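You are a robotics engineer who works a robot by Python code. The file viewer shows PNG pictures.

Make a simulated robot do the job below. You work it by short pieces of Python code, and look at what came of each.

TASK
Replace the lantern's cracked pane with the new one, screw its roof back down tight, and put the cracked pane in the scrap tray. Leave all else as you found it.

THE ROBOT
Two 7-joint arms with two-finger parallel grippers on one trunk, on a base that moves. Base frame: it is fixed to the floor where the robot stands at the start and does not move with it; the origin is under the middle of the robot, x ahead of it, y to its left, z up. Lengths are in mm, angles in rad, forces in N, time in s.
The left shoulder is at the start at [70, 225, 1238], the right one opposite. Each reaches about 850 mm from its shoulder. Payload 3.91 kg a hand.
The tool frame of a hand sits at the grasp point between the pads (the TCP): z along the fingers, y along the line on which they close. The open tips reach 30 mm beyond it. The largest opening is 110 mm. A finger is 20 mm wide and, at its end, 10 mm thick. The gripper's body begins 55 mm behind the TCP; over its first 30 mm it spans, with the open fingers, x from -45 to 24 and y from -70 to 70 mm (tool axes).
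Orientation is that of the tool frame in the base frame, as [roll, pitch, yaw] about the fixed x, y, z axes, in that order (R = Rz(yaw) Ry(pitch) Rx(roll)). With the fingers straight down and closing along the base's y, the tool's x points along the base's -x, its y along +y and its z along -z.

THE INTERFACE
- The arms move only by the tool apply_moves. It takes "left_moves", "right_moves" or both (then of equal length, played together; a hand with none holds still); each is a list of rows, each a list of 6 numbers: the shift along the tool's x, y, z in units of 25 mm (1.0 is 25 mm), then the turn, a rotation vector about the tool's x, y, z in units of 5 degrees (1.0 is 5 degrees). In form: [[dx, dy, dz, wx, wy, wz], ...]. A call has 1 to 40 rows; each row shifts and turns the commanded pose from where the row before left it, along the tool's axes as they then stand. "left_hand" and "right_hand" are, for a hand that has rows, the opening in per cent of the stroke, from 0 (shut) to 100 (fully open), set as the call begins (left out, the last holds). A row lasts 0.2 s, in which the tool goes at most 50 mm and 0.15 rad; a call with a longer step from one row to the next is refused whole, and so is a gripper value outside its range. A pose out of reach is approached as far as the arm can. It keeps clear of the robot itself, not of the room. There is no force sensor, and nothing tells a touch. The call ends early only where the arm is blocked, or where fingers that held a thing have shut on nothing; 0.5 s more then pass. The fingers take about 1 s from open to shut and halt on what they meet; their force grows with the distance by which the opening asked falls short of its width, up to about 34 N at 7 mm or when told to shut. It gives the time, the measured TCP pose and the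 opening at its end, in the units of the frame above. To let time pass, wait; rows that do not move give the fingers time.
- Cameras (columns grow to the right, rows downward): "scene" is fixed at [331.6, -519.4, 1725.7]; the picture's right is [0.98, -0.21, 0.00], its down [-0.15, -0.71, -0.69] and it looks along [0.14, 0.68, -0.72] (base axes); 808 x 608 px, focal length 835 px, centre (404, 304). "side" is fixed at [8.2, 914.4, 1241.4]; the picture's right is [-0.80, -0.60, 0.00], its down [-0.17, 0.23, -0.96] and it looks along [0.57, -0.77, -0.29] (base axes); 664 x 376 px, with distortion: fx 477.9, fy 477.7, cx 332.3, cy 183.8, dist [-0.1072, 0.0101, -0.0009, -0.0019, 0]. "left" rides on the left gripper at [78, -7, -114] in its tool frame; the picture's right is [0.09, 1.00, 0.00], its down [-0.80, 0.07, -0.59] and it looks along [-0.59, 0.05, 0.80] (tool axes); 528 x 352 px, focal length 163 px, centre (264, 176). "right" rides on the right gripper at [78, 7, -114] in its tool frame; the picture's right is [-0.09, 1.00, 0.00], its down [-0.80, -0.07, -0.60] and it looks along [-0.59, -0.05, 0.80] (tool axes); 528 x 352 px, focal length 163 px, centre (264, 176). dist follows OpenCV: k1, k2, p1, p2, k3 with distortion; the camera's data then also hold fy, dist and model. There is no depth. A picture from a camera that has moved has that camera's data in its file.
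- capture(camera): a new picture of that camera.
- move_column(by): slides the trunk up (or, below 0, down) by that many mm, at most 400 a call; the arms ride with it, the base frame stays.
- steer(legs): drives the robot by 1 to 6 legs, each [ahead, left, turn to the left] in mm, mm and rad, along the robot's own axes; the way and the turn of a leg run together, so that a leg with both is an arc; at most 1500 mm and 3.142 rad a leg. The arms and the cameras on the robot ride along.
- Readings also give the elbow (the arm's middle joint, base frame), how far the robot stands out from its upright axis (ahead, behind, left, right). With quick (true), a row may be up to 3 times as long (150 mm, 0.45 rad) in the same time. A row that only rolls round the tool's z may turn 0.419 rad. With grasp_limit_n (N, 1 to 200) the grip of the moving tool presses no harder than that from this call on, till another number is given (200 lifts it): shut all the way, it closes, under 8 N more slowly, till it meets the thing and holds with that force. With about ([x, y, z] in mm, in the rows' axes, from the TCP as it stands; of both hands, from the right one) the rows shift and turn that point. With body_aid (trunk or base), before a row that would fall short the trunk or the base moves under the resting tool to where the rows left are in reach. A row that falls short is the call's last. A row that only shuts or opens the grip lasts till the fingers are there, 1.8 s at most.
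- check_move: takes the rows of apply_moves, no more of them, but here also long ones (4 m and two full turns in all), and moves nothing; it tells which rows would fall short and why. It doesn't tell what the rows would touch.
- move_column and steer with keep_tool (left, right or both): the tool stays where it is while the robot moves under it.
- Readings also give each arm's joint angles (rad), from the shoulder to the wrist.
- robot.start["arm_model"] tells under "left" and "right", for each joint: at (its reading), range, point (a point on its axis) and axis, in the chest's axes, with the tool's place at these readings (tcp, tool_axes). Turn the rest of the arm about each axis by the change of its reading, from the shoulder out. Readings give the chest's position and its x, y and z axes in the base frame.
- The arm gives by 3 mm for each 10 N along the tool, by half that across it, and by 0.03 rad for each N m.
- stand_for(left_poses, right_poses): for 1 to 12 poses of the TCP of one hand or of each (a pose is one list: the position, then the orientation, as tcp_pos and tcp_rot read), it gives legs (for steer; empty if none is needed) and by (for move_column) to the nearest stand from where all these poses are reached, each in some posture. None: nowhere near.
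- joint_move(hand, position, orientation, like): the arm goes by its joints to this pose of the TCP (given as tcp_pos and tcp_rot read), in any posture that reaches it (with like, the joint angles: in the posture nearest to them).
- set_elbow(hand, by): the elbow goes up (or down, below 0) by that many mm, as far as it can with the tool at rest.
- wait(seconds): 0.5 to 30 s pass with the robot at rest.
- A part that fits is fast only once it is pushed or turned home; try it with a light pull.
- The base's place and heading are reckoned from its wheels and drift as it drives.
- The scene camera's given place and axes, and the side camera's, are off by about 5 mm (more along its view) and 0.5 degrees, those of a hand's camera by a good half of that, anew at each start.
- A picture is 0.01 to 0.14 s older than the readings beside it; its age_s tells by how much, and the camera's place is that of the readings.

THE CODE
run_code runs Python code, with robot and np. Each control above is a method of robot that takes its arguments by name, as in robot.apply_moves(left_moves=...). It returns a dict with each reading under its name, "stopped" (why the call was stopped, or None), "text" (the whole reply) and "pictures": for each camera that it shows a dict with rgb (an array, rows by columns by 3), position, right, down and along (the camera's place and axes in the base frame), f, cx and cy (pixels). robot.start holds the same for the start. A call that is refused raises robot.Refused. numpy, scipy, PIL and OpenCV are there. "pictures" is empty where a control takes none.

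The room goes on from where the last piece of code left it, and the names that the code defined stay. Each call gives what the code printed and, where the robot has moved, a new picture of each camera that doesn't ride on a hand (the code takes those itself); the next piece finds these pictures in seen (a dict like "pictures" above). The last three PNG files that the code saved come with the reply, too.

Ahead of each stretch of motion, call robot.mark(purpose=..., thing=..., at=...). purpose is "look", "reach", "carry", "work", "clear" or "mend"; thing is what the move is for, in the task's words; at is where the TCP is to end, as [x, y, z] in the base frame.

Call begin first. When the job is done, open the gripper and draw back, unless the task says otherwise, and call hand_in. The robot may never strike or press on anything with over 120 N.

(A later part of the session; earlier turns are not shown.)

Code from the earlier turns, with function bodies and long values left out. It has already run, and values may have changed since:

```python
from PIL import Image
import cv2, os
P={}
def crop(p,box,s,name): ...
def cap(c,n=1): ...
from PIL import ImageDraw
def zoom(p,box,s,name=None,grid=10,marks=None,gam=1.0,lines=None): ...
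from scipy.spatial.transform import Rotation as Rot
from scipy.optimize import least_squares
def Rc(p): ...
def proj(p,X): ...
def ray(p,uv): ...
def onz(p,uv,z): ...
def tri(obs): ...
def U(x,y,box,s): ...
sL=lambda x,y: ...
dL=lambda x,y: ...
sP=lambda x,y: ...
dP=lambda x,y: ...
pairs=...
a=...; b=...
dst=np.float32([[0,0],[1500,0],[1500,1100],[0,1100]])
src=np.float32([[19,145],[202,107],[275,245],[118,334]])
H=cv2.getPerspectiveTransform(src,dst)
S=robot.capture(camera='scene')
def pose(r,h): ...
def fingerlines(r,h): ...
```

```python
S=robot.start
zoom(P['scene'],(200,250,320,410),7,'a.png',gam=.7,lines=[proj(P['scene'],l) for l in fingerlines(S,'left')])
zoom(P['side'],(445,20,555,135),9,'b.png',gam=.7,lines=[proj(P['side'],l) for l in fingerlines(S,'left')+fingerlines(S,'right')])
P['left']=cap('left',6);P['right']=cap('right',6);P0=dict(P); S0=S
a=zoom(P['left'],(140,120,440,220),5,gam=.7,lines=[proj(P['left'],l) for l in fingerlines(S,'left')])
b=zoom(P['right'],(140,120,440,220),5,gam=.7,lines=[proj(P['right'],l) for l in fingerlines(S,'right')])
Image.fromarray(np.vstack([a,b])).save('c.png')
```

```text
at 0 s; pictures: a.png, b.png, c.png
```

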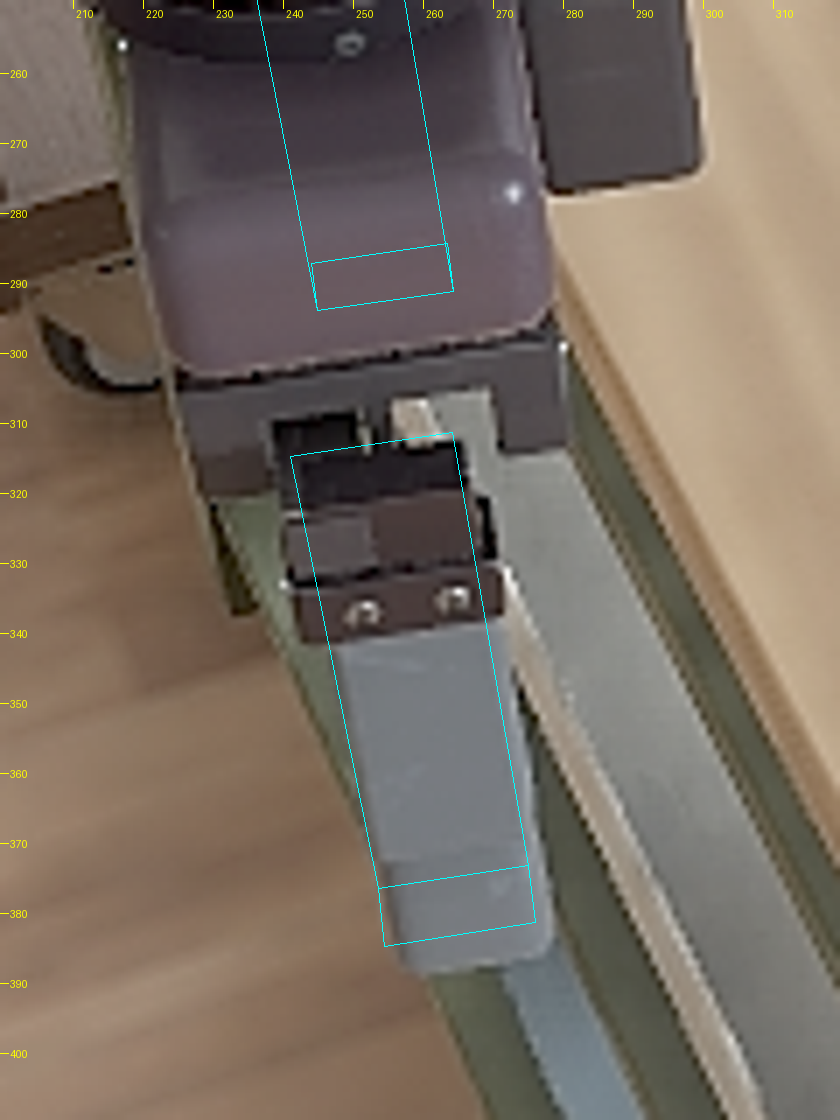

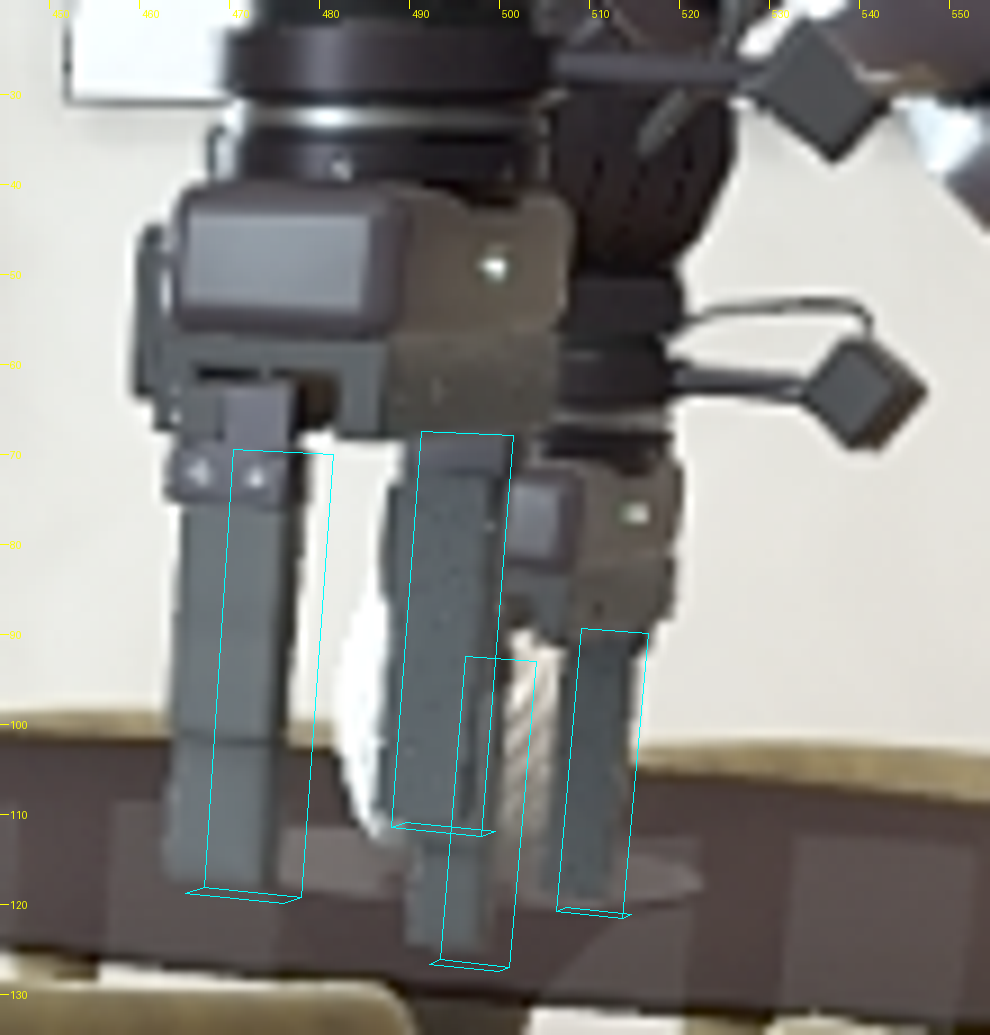

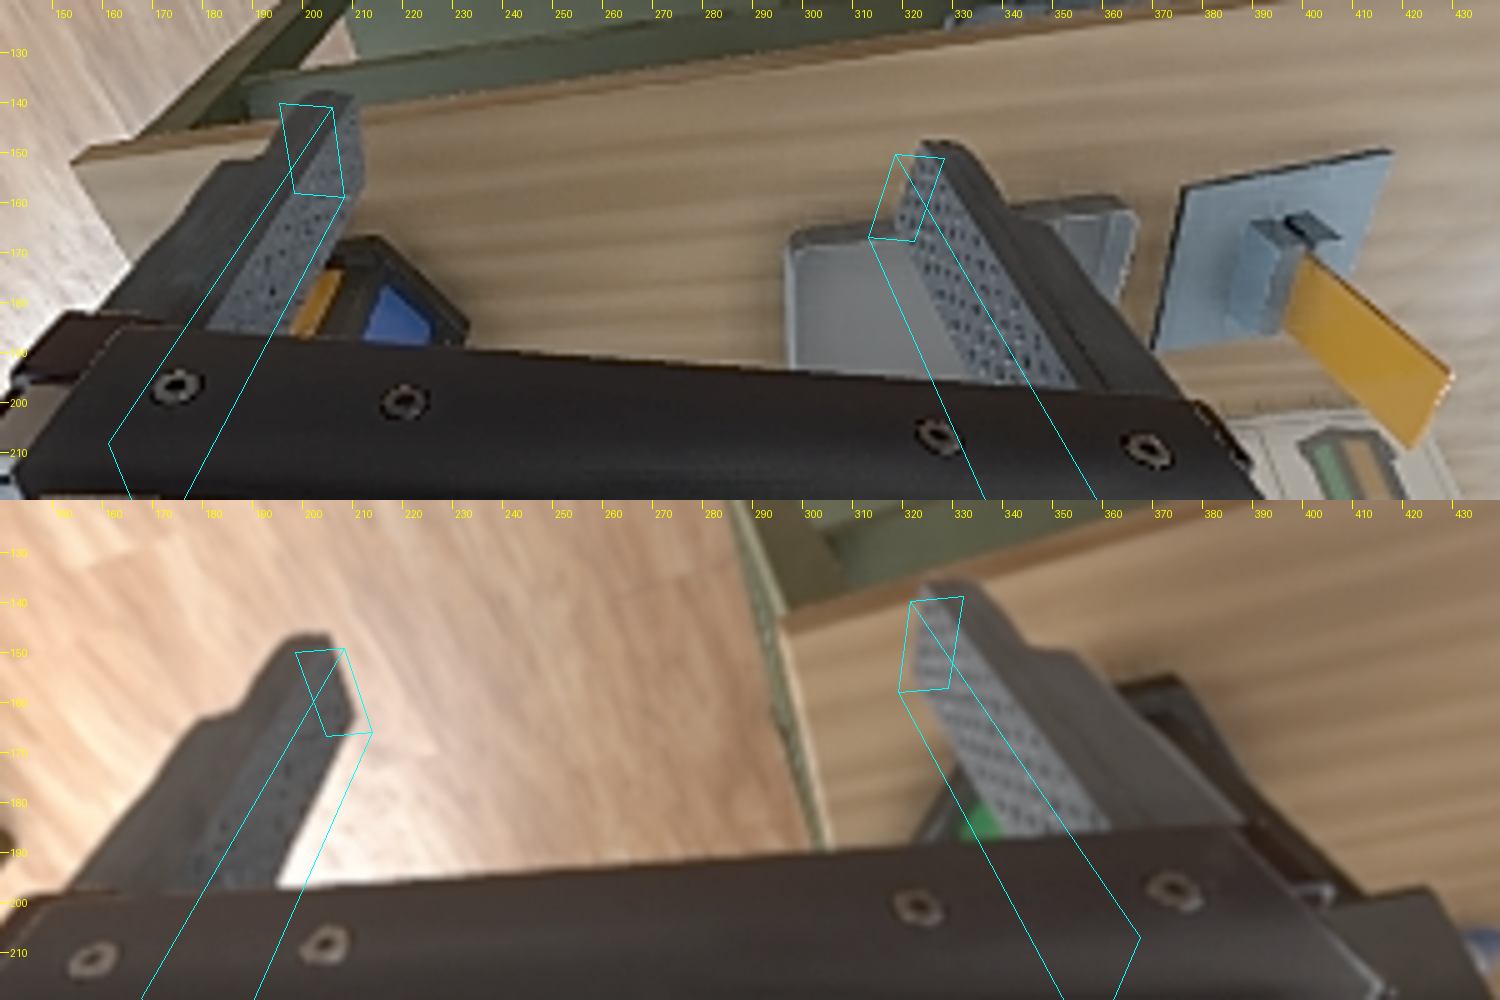

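```python
# views: (camera name, picture, hand pose or None)
def corr(cam,p,d,Rt=None):
    q=dict(p); R=Rc(p)
    q['position']=p['position']+R.T@d[:3]
    Rn=Rot.from_rotvec(d[3:6]).as_matrix()@R
    q['right'],q['down'],q['along']=Rn
    return q
CAMS=['scene','side','left','right']
OBS=[]  # (cam,pic,key or fixed xyz,uv,sigma)
for k,(a,b) in pairs.items():
    OBS+= [('scene',P0['scene'],k,a,.4 if k!='roofN' else 1.5),('side',P0['side'],k,b,.5)]
OBS+=[('scene',P0['scene'],'roofS',sL(826,862),.4),('scene',P0['scene'],'nutB',sL(782,720),.3)]
def tp(r,h,q): p,R=pose(r,h); return p+R@np.array(q,float)
OBS+=[('scene',P0['scene'],tp(S0,'left',(0,-65.1,30)),U(478,966,(200,250),7),.7),
 ('side',P0['side'],tp(S0,'left',(0,65.1,30)),U(214,884,(445,20),9),.6),
 ('side',P0['side'],tp(S0,'right',(0,65,30)),U(441,948,(445,20),9),.6),
 ('side',P0['side'],tp(S0,'right',(0,-55,30)),U(575,898,(445,20),9),.6)]
hl=lambda x,y:U(x,y,(140,120),5); hr=lambda x,y:U(x,y-500,(140,120),5)
OBS+=[('left',P0['left'],'baseA',hl(1391,152),.5),('left',P0['left'],'baseB',hl(1187,188),.5),('left',P0['left'],'paneTL',hl(1453,375),.5),('left',P0['left'],'paneTR',hl(1411,450),.5),
 ('left',P0['left'],tp(S0,'left',(10,-55.1,30)),hl(351,92),1.),('left',P0['left'],tp(S0,'left',(-10,-55.1,30)),hl(364,182),1.),
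 ('left',P0['left'],tp(S0,'left',(10,55.1,30)),hl(920,139),1.),('left',P0['left'],tp(S0,'left',(-10,55.1,30)),hl(892,222),1.),
 ('right',P0['right'],tp(S0,'right',(10,-54.9,30)),hr(330,632),1.),('right',P0['right'],tp(S0,'right',(-10,-54.9,30)),hr(358,718),1.),
 ('right',P0['right'],tp(S0,'right',(10,54.9,30)),hr(920,582),1.),('right',P0['right'],tp(S0,'right',(-10,54.9,30)),hr(909,678),1.)]
LN=['cx','cy','yaw','zroof','Rroof','Rnut','znut','zknob']
def lant(l):
    cx,cy,yaw,zr,Rr,Rn,zn,zk=l
    f=lambda r,a,z:np.array([cx+r*np.cos(yaw+np.radians(a)),cy+r*np.sin(yaw+np.radians(a)),z])
    return {'roofN':f(Rr,90,zr),'roofW':f(Rr,150,zr),'roofSW':f(Rr,210,zr),'roofS':f(Rr,270,zr),'roofE':f(Rr,330,zr),'roofNE':f(Rr,30,zr),'nutA':f(Rn,90,zn),'nutB':f(Rn,270,zn),'knob':f(0,0,zk)}
def BA(verbose=True):
    global CAL,LAN,PTS
    l0=np.array([593,-121,.19,998,86,66,1018,1064.])
    keys=sorted({o[2] for o in OBS if isinstance(o[2],str)}-set(lant(l0)))
    X0=[tri([(o[1],o[3]) for o in OBS if isinstance(o[2],str) and o[2]==k])[0] for k in keys]
    x0=np.r_[np.zeros(24),l0,np.ravel(X0)]
    sig=np.r_[[4,4,8,.007,.007,.007]*2,[2.5,2.5,5,.004,.004,.004]*2]
    def res(x):
        pts=lant(x[24:32]); pts.update({k:x[32+3*i:35+3*i] for i,k in enumerate(keys)})
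        r=[x[:24]/sig]; cache={}
        for c,p,k,uv,s in OBS:
            i=CAMS.index(c)
            if id(p) not in cache: cache[id(p)]=corr(c,p,x[6*i:6*i+6])
            r.append((proj(cache[id(p)],pts[k] if isinstance(k,str) else k)-uv)/s)
        return np.concatenate(r)
    s=least_squares(res,x0,x_scale='jac',loss='soft_l1',f_scale=2); x=s.x
    sd=np.sqrt(np.diag(np.linalg.inv(s.jac.T@s.jac)))
    CAL={c:x[6*i:6*i+6] for i,c in enumerate(CAMS)}; LAN=x[24:32]
    PTS=lant(LAN); PTS.update({k:x[32+3*i:35+3*i] for i,k in enumerate(keys)})
    for i,c in enumerate(CAMS): print(c,CAL[c][:3],np.degrees(CAL[c][3:]),'sd',sd[6*i:6*i+3])
    print(dict(zip(LN,np.round(LAN,3))),sd[24:32])
    if verbose:
        for k,v in PTS.items(): print(k,v)
    r=s.fun[24:].reshape(-1,2)
    for o,e in zip(OBS,r):
        if np.abs(e).max()>1.8: print('res',o[0],o[2],e*o[4])
BA()
def C(c,p): return corr(c,p,CAL[c])
def circ(c,r,z,n=48): a=np.linspace(0,2*np.pi,n+1); return np.c_[c[0]+r*np.cos(a),c[1]+r*np.sin(a),np.full(n+1,z)]
zr=LAN[3]
def model():
    L=[np.array([PTS[k] for k in['roofN','roofW','roofSW','roofS','roofE','roofNE','roofN']])]
    for k in['nutA','nutB']: L+=[circ(PTS[k],12.5,LAN[6]),circ(PTS[k],12.5,LAN[6]-15)]
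    L+=[circ(LAN,41,LAN[3]),circ(LAN,38,LAN[3]+14),circ(LAN,13.5,LAN[7]),circ(LAN,13.5,LAN[7]-13)]
    return L
zoom(P['scene'],(480,400,680,608),6,'a.png',gam=.7,lines=[proj(C('scene',P0['scene']),l) for l in model()])
zoom(P['side'],(345,105,435,220),10,'b.png',gam=.7,lines=[proj(C('side',P0['side']),l) for l in model()])
```

```text
scene [ 0.28 -1.66 -0.58] [-0.14  0.15 -0.34] sd [2.33 2.22 5.12]
side [ 1.67 -1.46 -1.19] [ 0.4  -0.18  0.19] sd [2.57 2.51 5.63]
left [-4.06  2.53  1.44] [ 0.12  0.05 -0.02] sd [0.79 0.8  1.32]
right [0.5  1.95 6.63] [ 0.05 -0.01  0.02] sd [0.81 0.79 1.33]
{'cx': np.float64(589.838), 'cy': np.float64(-118.344), 'yaw': np.float64(0.181), 'zroof': np.float64(995.232), 'Rroof': np.float64(86.088), 'Rnut': np.float64(65.896), 'znut': np.float64(1015.181), 'zknob': np.float64(1058.68)} [1.79 1.58 0.   1.33 0.55 0.46 1.3  1.3 ]
roofN [574.33 -33.66 995.23]
roofW [508.75 -89.43 995.23]
roofSW [ 524.26 -174.11  995.23]
roofS [ 605.34 -203.02  995.23]
roofE [ 670.93 -147.25  995.23]
roofNE [655.42 -62.57 995.23]
nutA [ 577.97  -53.53 1015.18]
nutB [ 601.71 -183.16 1015.18]
knob [ 589.84 -118.34 1058.68]
baseA [403.42 487.87 845.44]
baseB [437.71 384.06 846.44]
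baseC [525.88 528.15 846.81]
blk [443.43 459.99 877.98]
blk2 [454.53 429.92 877.03]
paneTL [455.43 447.1  977.29]
paneTR [508.9  464.84 976.6 ]
res side roofN [ 0.93 -0.18]
at 0 s; pictures: a.png, b.png
```

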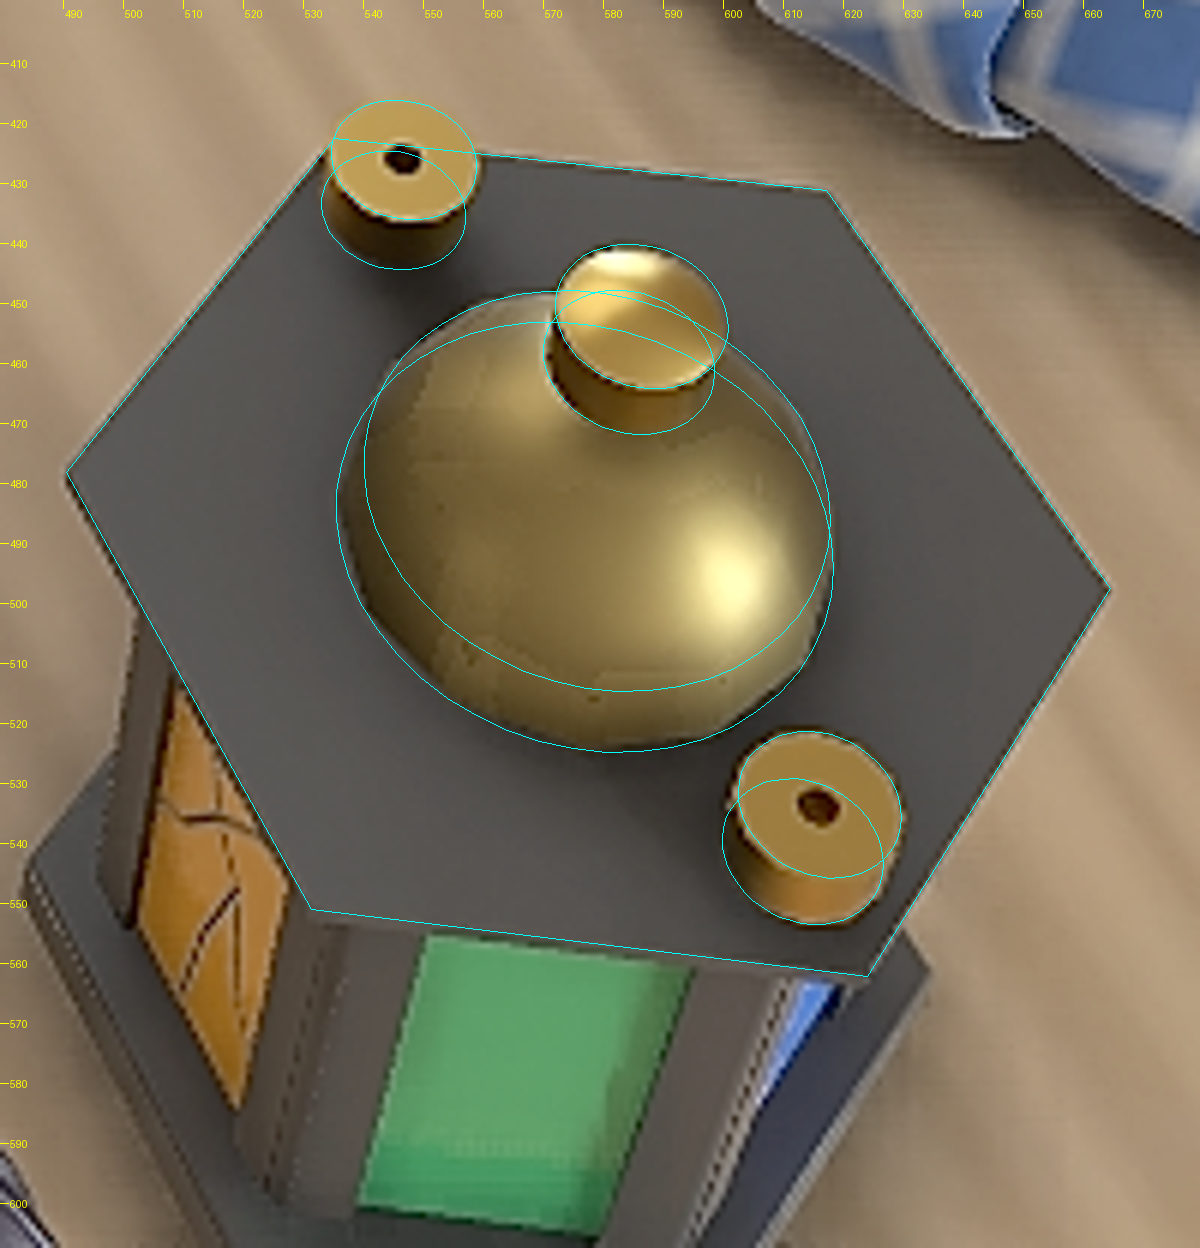

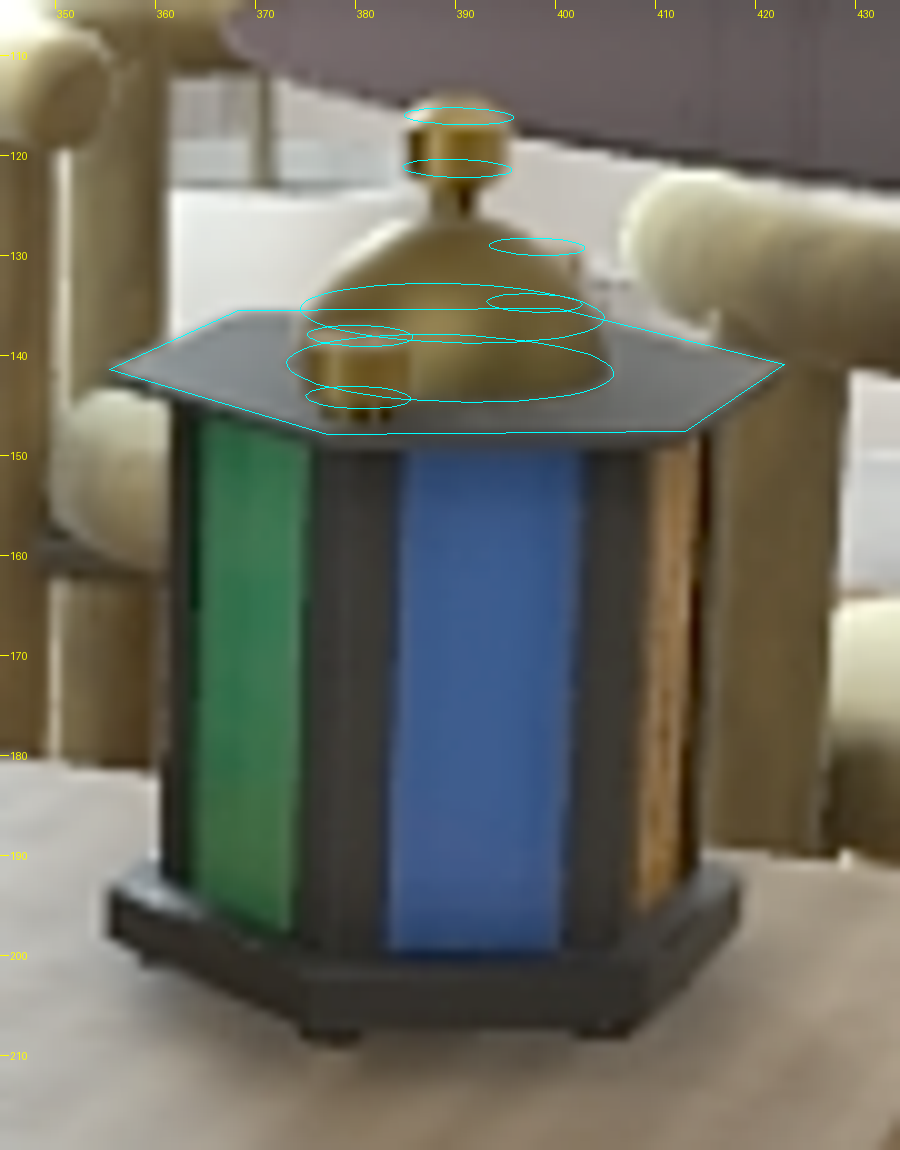

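```python
from scipy.spatial.transform import Slerp
from scipy.interpolate import CubicSpline, PchipInterpolator
RD=np.diag([-1.,1,-1])
def Rz(d): return Rot.from_euler('z',d,degrees=True).as_matrix()
def down(yaw): return Rz(yaw)@RD
def yawof(R): M=R@RD; return np.degrees(np.arctan2(M[1,0],M[0,0]))
CMD={h:pose(S,h) for h in['left','right']}
def torows(start,poses):
    p,R=start; rows=[]
    for q,Q in poses:
        rows.append([float(v) for v in np.r_[R.T@(q-p)/25,np.degrees(Rot.from_matrix(R.T@Q).as_rotvec())/5]]); p,R=q,Q
    return rows
def chk(h,poses):
    r=robot.check_move(**{h+'_moves':torows(CMD[h],[(np.array(a,float),b) for a,b in poses])}); print(r['text']); return r
r=chk('left',[([602,-183,1035],down(0))]); print(r.keys())
chk('left',[([578,-53,1035],down(0))])
chk('left',[([535,-128,1150],down(-80)),([535,-128,1000],down(-80))])
chk('right',[([602,-183,1035],down(0))])
chk('right',[([578,-53,1035],down(0))])
for y in(-30,-45,-60,-80,-100): print(y);chk('right',[([602,-183,1035],down(y))])
AM=robot.start['arm_model']
def FK(h,q,S=S):
    m=AM[h]; R=np.eye(3); t=np.zeros(3); pts=[]
    for i in range(7):
        a=np.array(m['axis'][i]); a=a/np.linalg.norm(a); p=np.array(m['point'][i])
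        pts.append(R@p+t)
        Ri=Rot.from_rotvec(a*(q[i]-m['at'][i])).as_matrix()
        t=R@(p-Ri@p)+t; R=R@Ri
    Cx=np.array(S['chest axes']).T; c=np.array(S['chest position'])
    return c+Cx@(R@np.array(m['tcp'])+t),Cx@R@np.array(m['tool_axes']).T,np.array(pts)@Cx.T+c
def IK(h,p,R,q0,S=S):
    rg=np.array(AM[h]['range']); q0=np.clip(q0,rg[:,0]+1e-3,rg[:,1]-1e-3)
    def f(q):
        a,B,_=FK(h,q,S); return np.r_[a-p,300*Rot.from_matrix(B@R.T).as_rotvec(),1.0*(q-q0)]
    s=least_squares(f,q0,bounds=(rg[:,0],rg[:,1])); return s.x,np.abs(s.fun[:6]).max()
for h,p,y in[('right',[602,-183,1035],0),('right',[578,-53,1035],0),('left',[578,-53,1035],0),('left',[535,-128,1000],0),('left',[482,456,990],0)]:
    q,e=IK(h,np.array(p),down(y),np.array(S[h+'_joint angles'])); print(h,p,q,e,FK(h,q)[2][3:6].ravel())
sc=C('scene',P0['scene'])
for k,uv,z in[('tray1',(360,282),862),('tray2',(447,253),862),('tray3',(514,342),862),('tray4',(417,379),862),('edge1',(285,297),840),('edge2',(378,478),840),('edge3',(808,572),840),('edge4',(745,607),840),('cloth',(571,356),845),('cloth2',(645,424),845),('cloth3',(770,483),845),('card',(546,327),842)]:
    print(k,onz(sc,uv,z))
```

```text
left hand would fall short: row 1 (row 1: the arm would meet the robot's body; short by 146.0 mm and 0.0 rad; no clear posture reaches the last pose from here; it does with the base 71.0 mm ahead and -71.0 to the left; it does with the tool turned by [-0.367, -0.367, 0.0] rad about the base axes; with body_aid the robot looks for a place from which the rows are in reach)
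dict_keys(['stopped', 'text', 'left hand would fall short', 'pictures'])
left hand would fall short: row 1 (row 1: joint 3, 7 at its end (1 is at the shoulder); short by 22.0 mm and 0.0 rad; another posture of the arm reaches the last pose; with body_aid the robot looks for a place from which the rows are in reach)
left hand would fall short: row 1, 2 (row 1: joint 1, 3, 7 at its end (1 is at the shoulder); short by 166.0 mm and 0.803 rad; no clear posture reaches the last pose from here; it does with the base 100.0 mm ahead and 0.0 to the left; it does with the tool turned by [-0.157, -0.209, 0.0] rad about the base axes; with body_aid the robot looks for a place from which the rows are in reach)
right hand would fall short: row 1 (row 1: joint 1, 2 at its end (1 is at the shoulder); short by 60.0 mm and 0.0 rad; another posture of the arm reaches the last pose; with body_aid the robot looks for a place from which the rows are in reach)
right hand would fall short: row 1 (row 1: joint 1, 2, 5 at its end (1 is at the shoulder); short by 131.0 mm and 0.0 rad; another posture of the arm reaches the last pose; with body_aid the robot looks for a place from which the rows are in reach)
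-30
right hand would fall short: row 1 (row 1: joint 1, 2 at its end (1 is at the shoulder); short by 60.0 mm and 0.105 rad; another posture of the arm reaches the last pose; with body_aid the robot looks for a place from which the rows are in reach)
-45
right hand would fall short: row 1 (row 1: joint 1, 2, 7 at its end (1 is at the shoulder); short by 60.0 mm and 0.175 rad; another posture of the arm reaches the last pose; with body_aid the robot looks for a place from which the rows are in reach)
-60
right hand would fall short: row 1 (row 1: joint 5, 7 at its end (1 is at the shoulder); short by 115.0 mm and 0.436 rad; another posture of the arm reaches the last pose; with body_aid the robot looks for a place from which the rows are in reach)
-80
right hand would fall short: row 1 (row 1: joint 5, 7 at its end (1 is at the shoulder); short by 157.0 mm and 0.803 rad; another posture of the arm reaches the last pose; with body_aid the robot looks for a place from which the rows are in reach)
-100
right hand would fall short: row 1 (row 1: joint 5, 7 at its end (1 is at the shoulder); short by 182.0 mm and 1.134 rad; another posture of the arm reaches the last pose; with body_aid the robot looks for a place from which the rows are in reach)
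right [602, -183, 1035] [-1.15  2.57  1.1   1.42 -1.29  0.36  2.4 ] 27.58431315856501 [ 312.21 -374.07 1335.02  534.81 -199.17 1296.63  559.96 -213.01 1227.28]
right [578, -53, 1035] [-1.15  2.57  1.2   1.67 -1.19  0.3   2.7 ] 57.4805238606702 [ 311.87 -373.39 1336.87  479.08 -144.88 1298.98  507.96 -142.52 1229.74]
left [578, -53, 1035] [ 2.19 -0.29 -2.57  1.16 -0.53  0.95 -3.  ] 8.640020891264498 [ 310.23  127.04 1389.15  505.21  -43.32 1268.34  566.41  -51.47 1225.7 ]
left [535, -128, 1000] [ 2.09 -0.4  -2.44  1.08 -0.67  0.88 -3.  ] 7.506406991932336 [ 312.24   95.19 1359.38  472.23 -108.1  1238.08  529.69 -117.12 1190.68]
left [482, 456, 990] [ 2.32  0.67 -2.57  2.2  -1.21 -0.09 -3.  ] 150.4880046383406 [ 258.34  402.96 1388.47  368.89  204.98 1214.64  376.3   232.27 1145.14]
tray1 [445.78 350.18 862.  ]
tray2 [586.07 383.7  862.  ]
tray3 [632.25 189.67 862.  ]
tray4 [487.97 154.76 862.  ]
edge1 [334.41 364.88 840.  ]
edge2 [411.38  31.03 840.  ]
edge3 [ 860.08 -190.46  840.  ]
edge4 [ 771.67 -212.69  840.  ]
cloth [707.21 162.35 845.  ]
cloth2 [760.73  34.08 845.  ]
cloth3 [873.21 -79.17 845.  ]
card [692.22 223.56 842.  ]
at 0 s; pictures: scene, side
```

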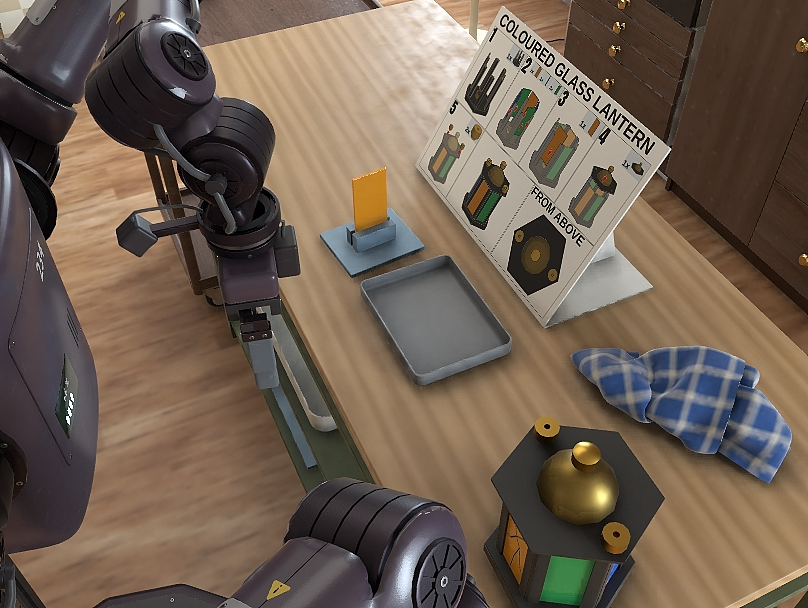

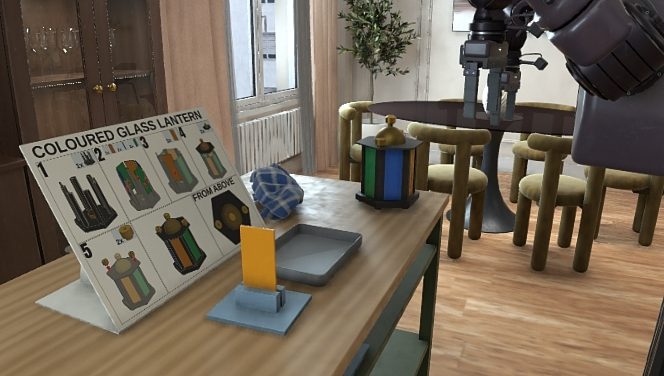

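```python
def rodr(a,t):
    K=np.array([[0,-a[2],a[1]],[a[2],0,-a[0]],[-a[1],a[0],0]]); return np.eye(3)+np.sin(t)*K+(1-np.cos(t))*K@K
AMn={h:{k:np.array(v,float) for k,v in AM[h].items()} for h in AM}
for h in AMn: AMn[h]['axis']/=np.linalg.norm(AMn[h]['axis'],axis=1)[:,None]
def FKJ(h,q):
    m=AMn[h]; R=np.eye(3); t=np.zeros(3); pts=[]; ax=[]
    for i in range(7):
        a=m['axis'][i]; p=m['point'][i]
        pts.append(R@p+t); ax.append(R@a)
        Ri=rodr(a,q[i]-m['at'][i]); t=R@(p-Ri@p)+t; R=R@Ri
    tcp=R@m['tcp']+t; pts=np.array(pts); ax=np.array(ax)
    return tcp,R@m['tool_axes'].T,pts,np.vstack([np.cross(ax,tcp-pts).T,300*ax.T])
def IK5(h,p,q,it=40,center=0.):
    rg=AMn[h]['range']; q=np.array(q,float); mid=rg.mean(1); hw=(rg[:,1]-rg[:,0])/2
    for k in range(it):
        a,B,pts,J=FKJ(h,q); w=np.cross(B[:,2],[0,0,-1.]); e=np.r_[p-a,300*w[:2]]; J=J[:5,:6]
        if np.abs(e).max()<.05 and not center: break
        Ji=J.T@np.linalg.inv(J@J.T+100*np.eye(5)); dq=Ji@e
        if center and k<it-5: dq+=(np.eye(6)-Ji@J)@(-center*(((q-mid)/hw)**5/hw)[:6])
        dq*=min(1,.5/np.abs(dq).max()); q[:6]+=dq; q=np.clip(q,rg[:,0],rg[:,1])
    return q,np.abs(e).max()+(1000 if B[2,2]>0 else 0),pts,B,np.linalg.svd(J)[1][-1]
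def margin(h,q): rg=AMn[h]['range']; return np.minimum(q-rg[:,0],rg[:,1]-q)[:6].min()
rng=np.random.default_rng(0)
ch=np.array(S['chest position'])
def fam(h,p,n=60):
    out=[]; rg=AMn[h]['range']
    for i in range(n):
        q=rng.uniform(rg[:,0],rg[:,1]); q[6]=0
        q,e,pts,B,sv=IK5(h,p,q,30)
        if e<1:
            q,e,pts,B,sv=IK5(h,p,q,40,.3)
            if e<1 and all(np.abs(q-o[0]).max()>.4 for o in out): out.append((q,pts,B,sv))
    return out
for dz in(-100,0,100,200):
  for dx in(0,80):
    for h,p in[('right',[590,-118,1035])]:
        off=ch+[dx,0,dz]
        for q,pts,B,sv in fam(h,np.array(p)-off,30): print(dz,dx,h,q,'m %.2f sv %.0f'%(margin(h,q),sv),'elbow',(pts[3]+off).round(),'yaw0 %.0f'%yawof(B))
```

```text
-100 0 right [ 2.27  0.1  -2.4   1.17 -1.19  0.92  0.  ] m 0.17 sv 77 elbow [ 309. -241. 1319.] yaw0 144
-100 80 right [ 2.4   0.31 -2.26  1.6  -1.18  0.77  0.  ] m 0.28 sv 115 elbow [ 355. -304. 1343.] yaw0 156
0 0 right [ 2.04  0.2  -2.26  1.22 -1.18  0.63  0.  ] m 0.29 sv 89 elbow [ 340. -268. 1362.] yaw0 146
0 80 right [ 2.14  0.38 -2.18  1.65 -1.15  0.5   0.  ] m 0.31 sv 124 elbow [ 395. -322. 1382.] yaw0 159
100 0 right [ 0.61 -0.11 -0.19  1.34  0.07 -1.97  0.  ] m 0.04 sv 135 elbow [ 258. -190. 1105.] yaw0 9
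100 0 right [ 1.79  0.22 -2.15  1.15 -1.16  0.41  0.  ] m 0.31 sv 89 elbow [ 361. -275. 1391.] yaw0 144
100 80 right [ 1.87  0.4  -2.14  1.59 -1.12  0.27  0.  ] m 0.35 sv 125 elbow [ 423. -326. 1411.] yaw0 157
200 0 right [ 1.49  0.19 -2.01  0.93 -1.16  0.2   0.  ] m 0.31 sv 76 elbow [ 366. -265. 1406.] yaw0 136
200 0 right [ 0.58 -0.11 -0.32  1.11  0.62 -1.72  0.  ] m 0.29 sv 109 elbow [ 249. -188. 1199.] yaw0 -17
200 0 right [ 0.53 -0.11 -0.16  1.18 -0.04 -1.72  0.  ] m 0.29 sv 120 elbow [ 239. -191. 1191.] yaw0 14
200 0 right [ 0.59 -0.12  0.    1.08 -0.73 -1.72  0.  ] m 0.28 sv 107 elbow [ 253. -189. 1202.] yaw0 46
200 80 right [ 1.54  0.39 -2.01  1.41 -1.12  0.05  0.  ] m 0.34 sv 118 elbow [ 434. -324. 1422.] yaw0 149
200 80 right [ 0.28 -0.03 -0.31  1.55  0.25 -1.83  0.  ] m 0.18 sv 154 elbow [ 251. -212. 1155.] yaw0 4
200 80 right [ 0.26 -0.09 -0.17  1.55 -0.18 -1.83  0.  ] m 0.18 sv 154 elbow [ 246. -194. 1154.] yaw0 21
at 0 s; pictures: none, as the robot has not moved
```

```python
qL=np.array(S['left_joint angles']); qR=np.array(S['right_joint angles'])
TL={'nutB':[602,-183,1035],'nutA':[578,-53,1035],'paneUp':[535,-128,1150],'pane':[535,-128,1000],'new':[482,456,990],'newUp':[482,456,1040],'nutT':[500,30,875],'roofT':[620,65,920]}
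TR={'knob':[590,-118,1075],'knobUp':[590,-118,1110]}
def ev(bx,by,hd,dz):
    off=np.array([bx,by,dz]); Rb=Rz(hd); s='%d %d %d %d | gap %.0f |'%(bx,by,hd,dz,(411-bx)*.975+(31-by)*.225)
    for h,T,q0 in(('left',TL,qL),('right',TR,qR)):
        for k,p in T.items():
            q,e,pts,B,sv=IK5(h,Rb.T@(np.array(p)-off)-ch,q0,40,.3)
            s+=' %s %s'%(k,('%.2f/%.0f'%(margin(h,q),sv) if e<1 else 'X%.0f'%e))
    print(s)
for dz in(0,100):
  for b in[(100,-150,0),(120,-120,0),(140,-180,0),(120,-120,13),(140,-150,13),(150,-180,13),(130,-130,25),(100,-60,-10)]:
    ev(*b,dz)
lc=C('left',P0['left']); rc=C('right',P0['right'])
print(onz(lc,(264,62),250),onz(lc,(223,97),0),onz(rc,(279,91),0),onz(rc,(296,143),840),onz(lc,(154,152),840))
```

```text
100 -150 0 0 | gap 344 | nutB 0.36/105 nutA 0.33/132 paneUp 0.34/126 pane 0.38/136 new X44 newUp X91 nutT 0.31/148 roofT 0.29/125 knob X160 knobUp X160
120 -120 0 0 | gap 318 | nutB 0.31/105 nutA 0.35/135 paneUp 0.36/126 pane 0.40/137 new X53 newUp X116 nutT 0.33/149 roofT 0.31/131 knob X116 knobUp X116
140 -180 0 0 | gap 312 | nutB 0.38/125 nutA 0.31/144 paneUp 0.32/140 pane 0.38/147 new X50 newUp X110 nutT 0.28/149 roofT 0.27/136 knob X161 knobUp X159
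120 -120 13 0 | gap 318 | nutB X6 nutA 0.38/118 paneUp 0.29/110 pane 0.27/121 new 0.06/107 newUp 0.00/103 nutT 0.37/143 roofT 0.34/112 knob X26 knobUp X28
140 -150 13 0 | gap 305 | nutB 0.13/97 nutA 0.38/128 paneUp 0.39/121 pane 0.37/132 new 0.03/103 newUp X5 nutT 0.36/147 roofT 0.34/121 knob X41 knobUp X42
150 -180 13 0 | gap 302 | nutB 0.23/109 nutA 0.37/134 paneUp 0.38/129 pane 0.41/138 new 0.02/94 newUp X7 nutT 0.34/148 roofT 0.33/124 knob X63 knobUp X63
130 -130 25 0 | gap 310 | nutB X78 nutA 0.19/105 paneUp 0.10/100 pane 0.06/110 new 0.18/94 newUp 0.14/92 nutT 0.38/136 roofT 0.33/93 knob 0.07/147 knobUp 0.06/146
100 -60 -10 0 | gap 324 | nutB 0.35/99 nutA 0.33/134 paneUp 0.35/122 pane 0.38/133 new 0.33/92 newUp 0.34/101 nutT 0.32/149 roofT 0.29/134 knob X158 knobUp X158
100 -150 0 100 | gap 344 | nutB 0.34/105 nutA 0.35/133 paneUp 0.37/135 pane 0.38/134 new 0.17/105 newUp 0.01/107 nutT 0.39/142 roofT 0.35/117 knob X159 knobUp X158
120 -120 0 100 | gap 318 | nutB 0.31/105 nutA 0.36/135 paneUp 0.39/135 pane 0.38/135 new 0.17/121 newUp 0.00/122 nutT 0.39/143 roofT 0.36/124 knob X120 knobUp X118
140 -180 0 100 | gap 312 | nutB 0.37/125 nutA 0.33/143 paneUp 0.36/147 pane 0.38/145 new 0.17/105 newUp 0.00/106 nutT 0.39/144 roofT 0.35/130 knob X162 knobUp X161
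120 -120 13 100 | gap 318 | nutB X10 nutA 0.36/119 paneUp 0.28/120 pane 0.25/119 new 0.22/108 newUp 0.13/109 nutT 0.38/135 roofT 0.35/102 knob X31 knobUp X28
140 -150 13 100 | gap 305 | nutB 0.11/96 nutA 0.38/129 paneUp 0.39/131 pane 0.35/130 new 0.21/104 newUp 0.12/105 nutT 0.39/140 roofT 0.36/112 knob X49 knobUp X45
150 -180 13 100 | gap 302 | nutB 0.22/108 nutA 0.38/134 paneUp 0.41/137 pane 0.38/136 new 0.21/96 newUp 0.11/97 nutT 0.39/142 roofT 0.36/117 knob X72 knobUp X69
130 -130 25 100 | gap 310 | nutB X90 nutA 0.17/104 paneUp 0.08/109 pane 0.04/106 new 0.27/91 newUp 0.22/94 nutT 0.36/126 roofT 0.31/78 knob 0.07/146 knobUp 0.08/147
100 -60 -10 100 | gap 324 | nutB 0.33/99 nutA 0.35/134 paneUp 0.38/132 pane 0.37/131 new 0.27/127 newUp 0.21/107 nutT 0.39/143 roofT 0.36/127 knob X157 knobUp X156
[255.01  40.04 250.  ] [ 489.78 -229.86    0.  ] [ 501.15 -247.06    0.  ] [ 469.98 -272.5   840.  ] [ 479.   -260.87  840.  ]
at 0 s; pictures: none, as the robot has not moved
```

```python
def sim(b,dz,path,verb=True):
    off=np.array([b[0],b[1],dz]); Rb=Rz(b[2])
    ps=[(Rb.T@(np.array(p,float)-off),Rb.T@(down(y) if np.isscalar(y) else y)) for p,y in path]
    chk('left',ps)
    if verb:
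        q=qL.copy(); prev=CMD['left'][0]
        for (p,R),(pw,_) in zip(ps,path):
            for t in np.linspace(0,1,15)[1:]:
                q,e,pts,B,sv=IK5('left',prev+(p-prev)*t-ch,q,10,.3)
            prev=p; print(pw,q[:6],'e %.0f m %.2f sv %.0f yaw0 %.0f'%(e,margin('left',q),sv,(yawof(Rb@B)-np.degrees(q[6]))%360),(Rb@(pts[3]+ch)+off).round())
path=[([602,-183,1100],60),([602,-183,1035],60),([578,-53,1100],60),([500,30,875],90),([535,-128,1000],100),([535,-128,1150],100),([540,270,1000],150),([482,456,1040],198),([482,456,990],198),([535,-128,1150],100),([620,65,920],100)]
for b in[(100,-60,-10),(110,-70,-10),(120,-120,0),(110,-40,-18)]:
    print(b); sim(b,0,path)
```

```text
(100, -60, -10)
left hand would fall short: row 7, 8, 9, 10 (row 7: joint 3, 5 at its end (1 is at the shoulder); short by 33.0 mm and 0.07 rad; another posture of the arm reaches the last pose; with body_aid the robot looks for a place from which the rows are in reach)
[602, -183, 1100] [ 2.24 -0.08 -2.17  1.32 -1.11  0.81] e 0 m 0.33 sv 93 yaw0 181 [ 437.   69. 1415.]
[602, -183, 1035] [ 2.09 -0.05 -2.14  1.33 -1.11  0.64] e 0 m 0.35 sv 99 yaw0 181 [ 463.   71. 1376.]
[578, -53, 1100] [ 2.34  0.36 -2.16  1.78 -1.15  0.65] e 0 m 0.31 sv 130 yaw0 183 [ 433.  200. 1430.]
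[500, 30, 875] [ 1.75  0.69 -2.14  2.06 -1.1  -0.08] e 0 m 0.36 sv 148 yaw0 185 [ 475.  283. 1269.]
[535, -128, 1000] [ 2.06  0.18 -2.05  1.76 -1.1   0.4 ] e 0 m 0.36 sv 133 yaw0 171 [ 478.  139. 1369.]
[535, -128, 1150] [ 2.45  0.16 -2.07  1.71 -1.13  0.81] e 0 m 0.34 sv 122 yaw0 174 [ 408.  146. 1461.]
[540, 270, 1000] [ 2.36  1.45 -2.31  2.01 -1.47  0.1 ] e 28 m 0.00 sv 126 yaw0 229 [ 304.  432. 1263.]
[482, 456, 1040] [ 0.3   2.24 -0.74  1.85 -1.05  0.51] e 0 m 0.32 sv 102 yaw0 256 [ 212.  395. 1409.]
[482, 456, 990] [ 0.26  2.16 -0.8   1.85 -0.96  0.42] e 0 m 0.41 sv 98 yaw0 254 [ 226.  407. 1390.]
[535, -128, 1150] [-0.88  2.57  1.29  1.71 -1.39  0.67] e 88 m 0.00 sv 138 yaw0 192 [ 433.  259. 1402.]
[620, 65, 920] [-1.12  2.55  0.74  1.75 -0.95  0.27] e 0 m 0.01 sv 133 yaw0 198 [ 469.  260. 1336.]
(110, -70, -10)
left hand would fall short: row 7, 8, 9, 10 (row 7: joint 3, 5 at its end (1 is at the shoulder); short by 64.0 mm and 0.14 rad; another posture of the arm reaches the last pose; with body_aid the robot looks for a place from which the rows are in reach)
[602, -183, 1100] [ 2.26 -0.03 -2.15  1.4  -1.11  0.78] e 0 m 0.36 sv 100 yaw0 180 [ 447.   73. 1420.]
[602, -183, 1035] [ 2.1  -0.01 -2.13  1.41 -1.1   0.61] e 0 m 0.37 sv 106 yaw0 179 [ 474.   74. 1381.]
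[578, -53, 1100] [ 2.36  0.4  -2.16  1.83 -1.16  0.63] e 0 m 0.31 sv 134 yaw0 182 [ 439.  202. 1430.]
[500, 30, 875] [ 1.74  0.74 -2.14  2.11 -1.11 -0.11] e 0 m 0.35 sv 149 yaw0 185 [ 479.  285. 1267.]
[535, -128, 1000] [ 2.07  0.22 -2.05  1.82 -1.1   0.39] e 0 m 0.36 sv 137 yaw0 170 [ 487.  139. 1371.]
[535, -128, 1150] [ 2.46  0.2  -2.05  1.77 -1.13  0.8 ] e 0 m 0.33 sv 127 yaw0 172 [ 416.  148. 1462.]
[540, 270, 1000] [ 2.33  1.52 -2.24  2.02 -1.47  0.07] e 44 m 0.00 sv 130 yaw0 231 [ 301.  427. 1249.]
[482, 456, 1040] [ 0.33  2.26 -0.79  1.85 -1.04  0.52] e 0 m 0.31 sv 105 yaw0 258 [ 215.  385. 1410.]
[482, 456, 990] [ 0.3   2.17 -0.85  1.84 -0.96  0.42] e 0 m 0.40 sv 100 yaw0 256 [ 228.  397. 1390.]
[535, -128, 1150] [-0.85  2.57  1.28  1.76 -1.36  0.68] e 74 m 0.00 sv 141 yaw0 189 [ 439.  250. 1408.]
[620, 65, 920] [-1.09  2.52  0.71  1.8  -0.94  0.26] e 0 m 0.04 sv 135 yaw0 198 [ 473.  260. 1340.]
(120, -120, 0)
left hand would fall short: row 8, 9, 10 (row 8: joint 3, 5 at its end (1 is at the shoulder); short by 159.0 mm and 0.663 rad; another posture of the arm reaches the last pose; with body_aid the robot looks for a place from which the rows are in reach)
[602, -183, 1100] [ 2.27 -0.1  -2.1   1.39 -1.09  0.79] e 0 m 0.30 sv 100 yaw0 184 [ 423.   57. 1421.]
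[602, -183, 1035] [ 2.11 -0.09 -2.09  1.41 -1.09  0.62] e 0 m 0.31 sv 105 yaw0 184 [ 450.   61. 1381.]
[578, -53, 1100] [ 2.34  0.31 -2.13  1.79 -1.14  0.65] e 0 m 0.33 sv 131 yaw0 189 [ 405.  181. 1433.]
[500, 30, 875] [ 1.75  0.66 -2.14  2.05 -1.1  -0.08] e 0 m 0.37 sv 148 yaw0 194 [ 435.  275. 1271.]
[535, -128, 1000] [ 2.07  0.15 -2.03  1.81 -1.09  0.39] e 0 m 0.38 sv 137 yaw0 176 [ 457.  131. 1373.]
[535, -128, 1150] [ 2.46  0.15 -2.01  1.77 -1.12  0.81] e 0 m 0.35 sv 126 yaw0 178 [ 385.  133. 1464.]
[540, 270, 1000] [ 2.26  1.26 -2.3   1.88 -1.45  0.17] e 0 m 0.01 sv 130 yaw0 239 [ 279.  386. 1293.]
[482, 456, 1040] [ 1.93  1.58 -1.63  1.46 -1.47 -0.04] e 117 m 0.00 sv 129 yaw0 276 [ 205.  405. 1241.]
[482, 456, 990] [ 0.9   1.61 -0.86  1.5  -1.47  0.02] e 45 m 0.00 sv 78 yaw0 276 [ 201.  405. 1245.]
[535, -128, 1150] [ 2.45  0.16 -2.    1.76 -1.13  0.8 ] e 0 m 0.34 sv 126 yaw0 178 [ 386.  133. 1463.]
[620, 65, 920] [ 1.86  0.59 -2.17  1.67 -1.12  0.2 ] e 0 m 0.35 sv 131 yaw0 210 [ 440.  258. 1301.]
(110, -40, -18)
left hand would fall short: row 7, 8, 9, 10 (row 7: joint 3, 5 at its end (1 is at the shoulder); short by 128.0 mm and 0.262 rad; another posture of the arm reaches the last pose; with body_aid the robot looks for a place from which the rows are in reach)
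[602, -183, 1100] [ 2.27  0.08 -2.17  1.46 -1.12  0.75] e 0 m 0.35 sv 106 yaw0 175 [ 473.   85. 1422.]
[602, -183, 1035] [ 2.11  0.1  -2.15  1.48 -1.11  0.58] e 0 m 0.36 sv 111 yaw0 174 [ 500.   83. 1383.]
[578, -53, 1100] [ 2.39  0.5  -2.18  1.91 -1.19  0.61] e 0 m 0.27 sv 139 yaw0 178 [ 470.  217. 1427.]
[500, 30, 875] [ 1.73  0.84 -2.14  2.17 -1.14 -0.15] e 0 m 0.33 sv 148 yaw0 180 [ 513.  288. 1261.]
[535, -128, 1000] [ 2.07  0.31 -2.07  1.87 -1.12  0.37] e 0 m 0.35 sv 140 yaw0 165 [ 515.  143. 1370.]
[535, -128, 1150] [ 2.47  0.29 -2.08  1.82 -1.15  0.78] e 0 m 0.31 sv 130 yaw0 168 [ 446.  158. 1461.]
[540, 270, 1000] [ 1.66  1.72 -1.52  2.15 -1.47  0.06] e 63 m 0.00 sv 144 yaw0 226 [ 314.  445. 1234.]
[482, 456, 1040] [ 0.6   2.36 -1.05  1.96 -1.08  0.48] e 0 m 0.20 sv 124 yaw0 258 [ 213.  397. 1408.]
[482, 456, 990] [ 0.6   2.28 -1.16  1.96 -0.97  0.38] e 0 m 0.28 sv 122 yaw0 256 [ 228.  409. 1391.]
[535, -128, 1150] [-0.81  2.57  1.22  1.8  -1.34  0.69] e 52 m 0.00 sv 141 yaw0 180 [ 473.  233. 1416.]
[620, 65, 920] [-1.    2.42  0.6   1.9  -0.92  0.22] e 0 m 0.15 sv 138 yaw0 192 [ 499.  270. 1348.]
at 0 s; pictures: scene, side
```

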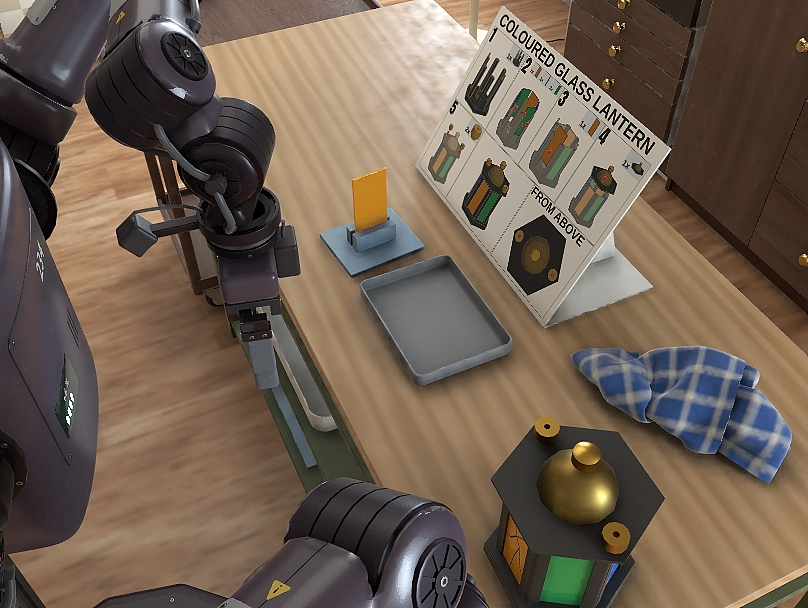

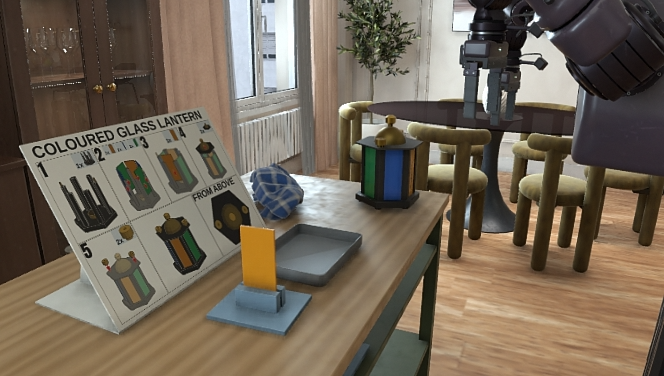

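```python
import time
def ok(b,dz,path):
    off=np.array([b[0],b[1],dz]); Rb=Rz(b[2])
    ps=[(Rb.T@(np.array(p,float)-off),Rb.T@(down(y) if np.isscalar(y) else y)) for p,y in path]
    return robot.check_move(left_moves=torows(CMD['left'],ps))['text'][:150]
path=[([602,-183,1100],60),([602,-183,1035],60),([500,30,875],90),([535,-128,1000],100),([535,-128,1150],100),([540,270,1000],150),([482,456,1030],198),([482,456,990],198),([482,456,1035],198),([530,150,1060],150),([535,0,1150],120),([535,-128,1150],100),([535,-128,1000],100),([620,65,920],100),([602,-183,1035],60)]
t=time.time()
for dz in(100,150,200):
    for b in[(100,-60,-10),(80,-90,-5),(100,-120,0),(120,-120,0),(100,-170,5),(130,-160,8)]:
        print(dz,b,ok(b,dz,path))
print(time.time()-t)
```

```text
100 (100, -60, -10) left hand would fall short: row 10, 12, 13, 14, 15 (row 10: joint 5 at its end (1 is at the shoulder); short by 130.0 mm and 0.349 rad; another postur
100 (80, -90, -5) left hand would fall short: row 10 (row 10: joint 5 at its end (1 is at the shoulder); short by 221.0 mm and 0.593 rad; another posture of the arm rea
100 (100, -120, 0) every row is in reach
100 (120, -120, 0) left hand would fall short: row 10, 12, 13, 14, 15 (row 10: joint 5 at its end (1 is at the shoulder); short by 230.0 mm and 0.611 rad; another postur
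100 (100, -170, 5) every row is in reach
100 (130, -160, 8) every row is in reach
150 (100, -60, -10) every row is in reach
150 (80, -90, -5) every row is in reach
150 (100, -120, 0) every row is in reach
150 (120, -120, 0) every row is in reach
150 (100, -170, 5) every row is in reach
150 (130, -160, 8) every row is in reach
200 (100, -60, -10) every row is in reach
200 (80, -90, -5) every row is in reach
200 (100, -120, 0) every row is in reach
200 (120, -120, 0) every row is in reach
200 (100, -170, 5) every row is in reach
200 (130, -160, 8) every row is in reach
14.384766817092896
at 0 s; pictures: scene, side
```

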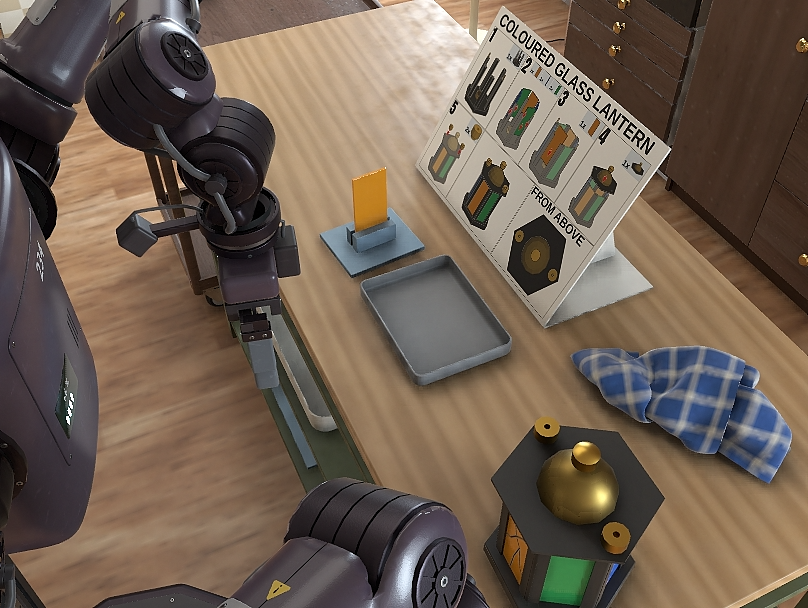

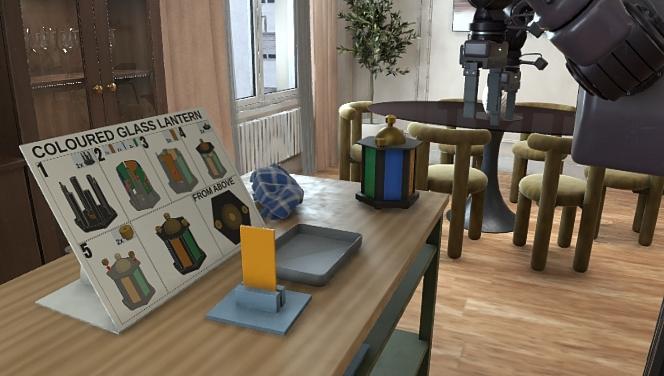

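```python
def tilt(yaw,t,head):  # fingers lean by t degrees toward the heading
    ax=np.array([np.sin(np.radians(head)),-np.cos(np.radians(head)),0]); return Rot.from_rotvec(ax*np.radians(t)).as_matrix()@down(yaw)
path=[([602,-183,1100],55),([602,-183,1035],55),([500,30,875],100),([645,55,920],100),([535,-128,1000],100),([535,-128,1150],100),([520,100,1100],140),([520,220,870],tilt(165,45,75)),([500,300,1050],180),([482,456,1030],198),([482,456,990],198),([482,456,1035],198),([530,150,1060],150),([535,0,1150],120),([535,-128,1150],100),([535,-128,1000],100),([645,55,920],100),([602,-183,1035],100)]
for dz in(150,170): print(ok((110,-130,0),dz,path))
print(ok((110,-130,0),170,[([602,-183,1100],55),([602,-183,1035],55),([602,-183,1035],190),([602,-183,1035],325),([490,20,875],280),([578,-53,1035],190),([578,-53,1035],55)]))
```

```text
every row is in reach
every row is in reach
every row is in reach
at 0 s; pictures: scene, side
```

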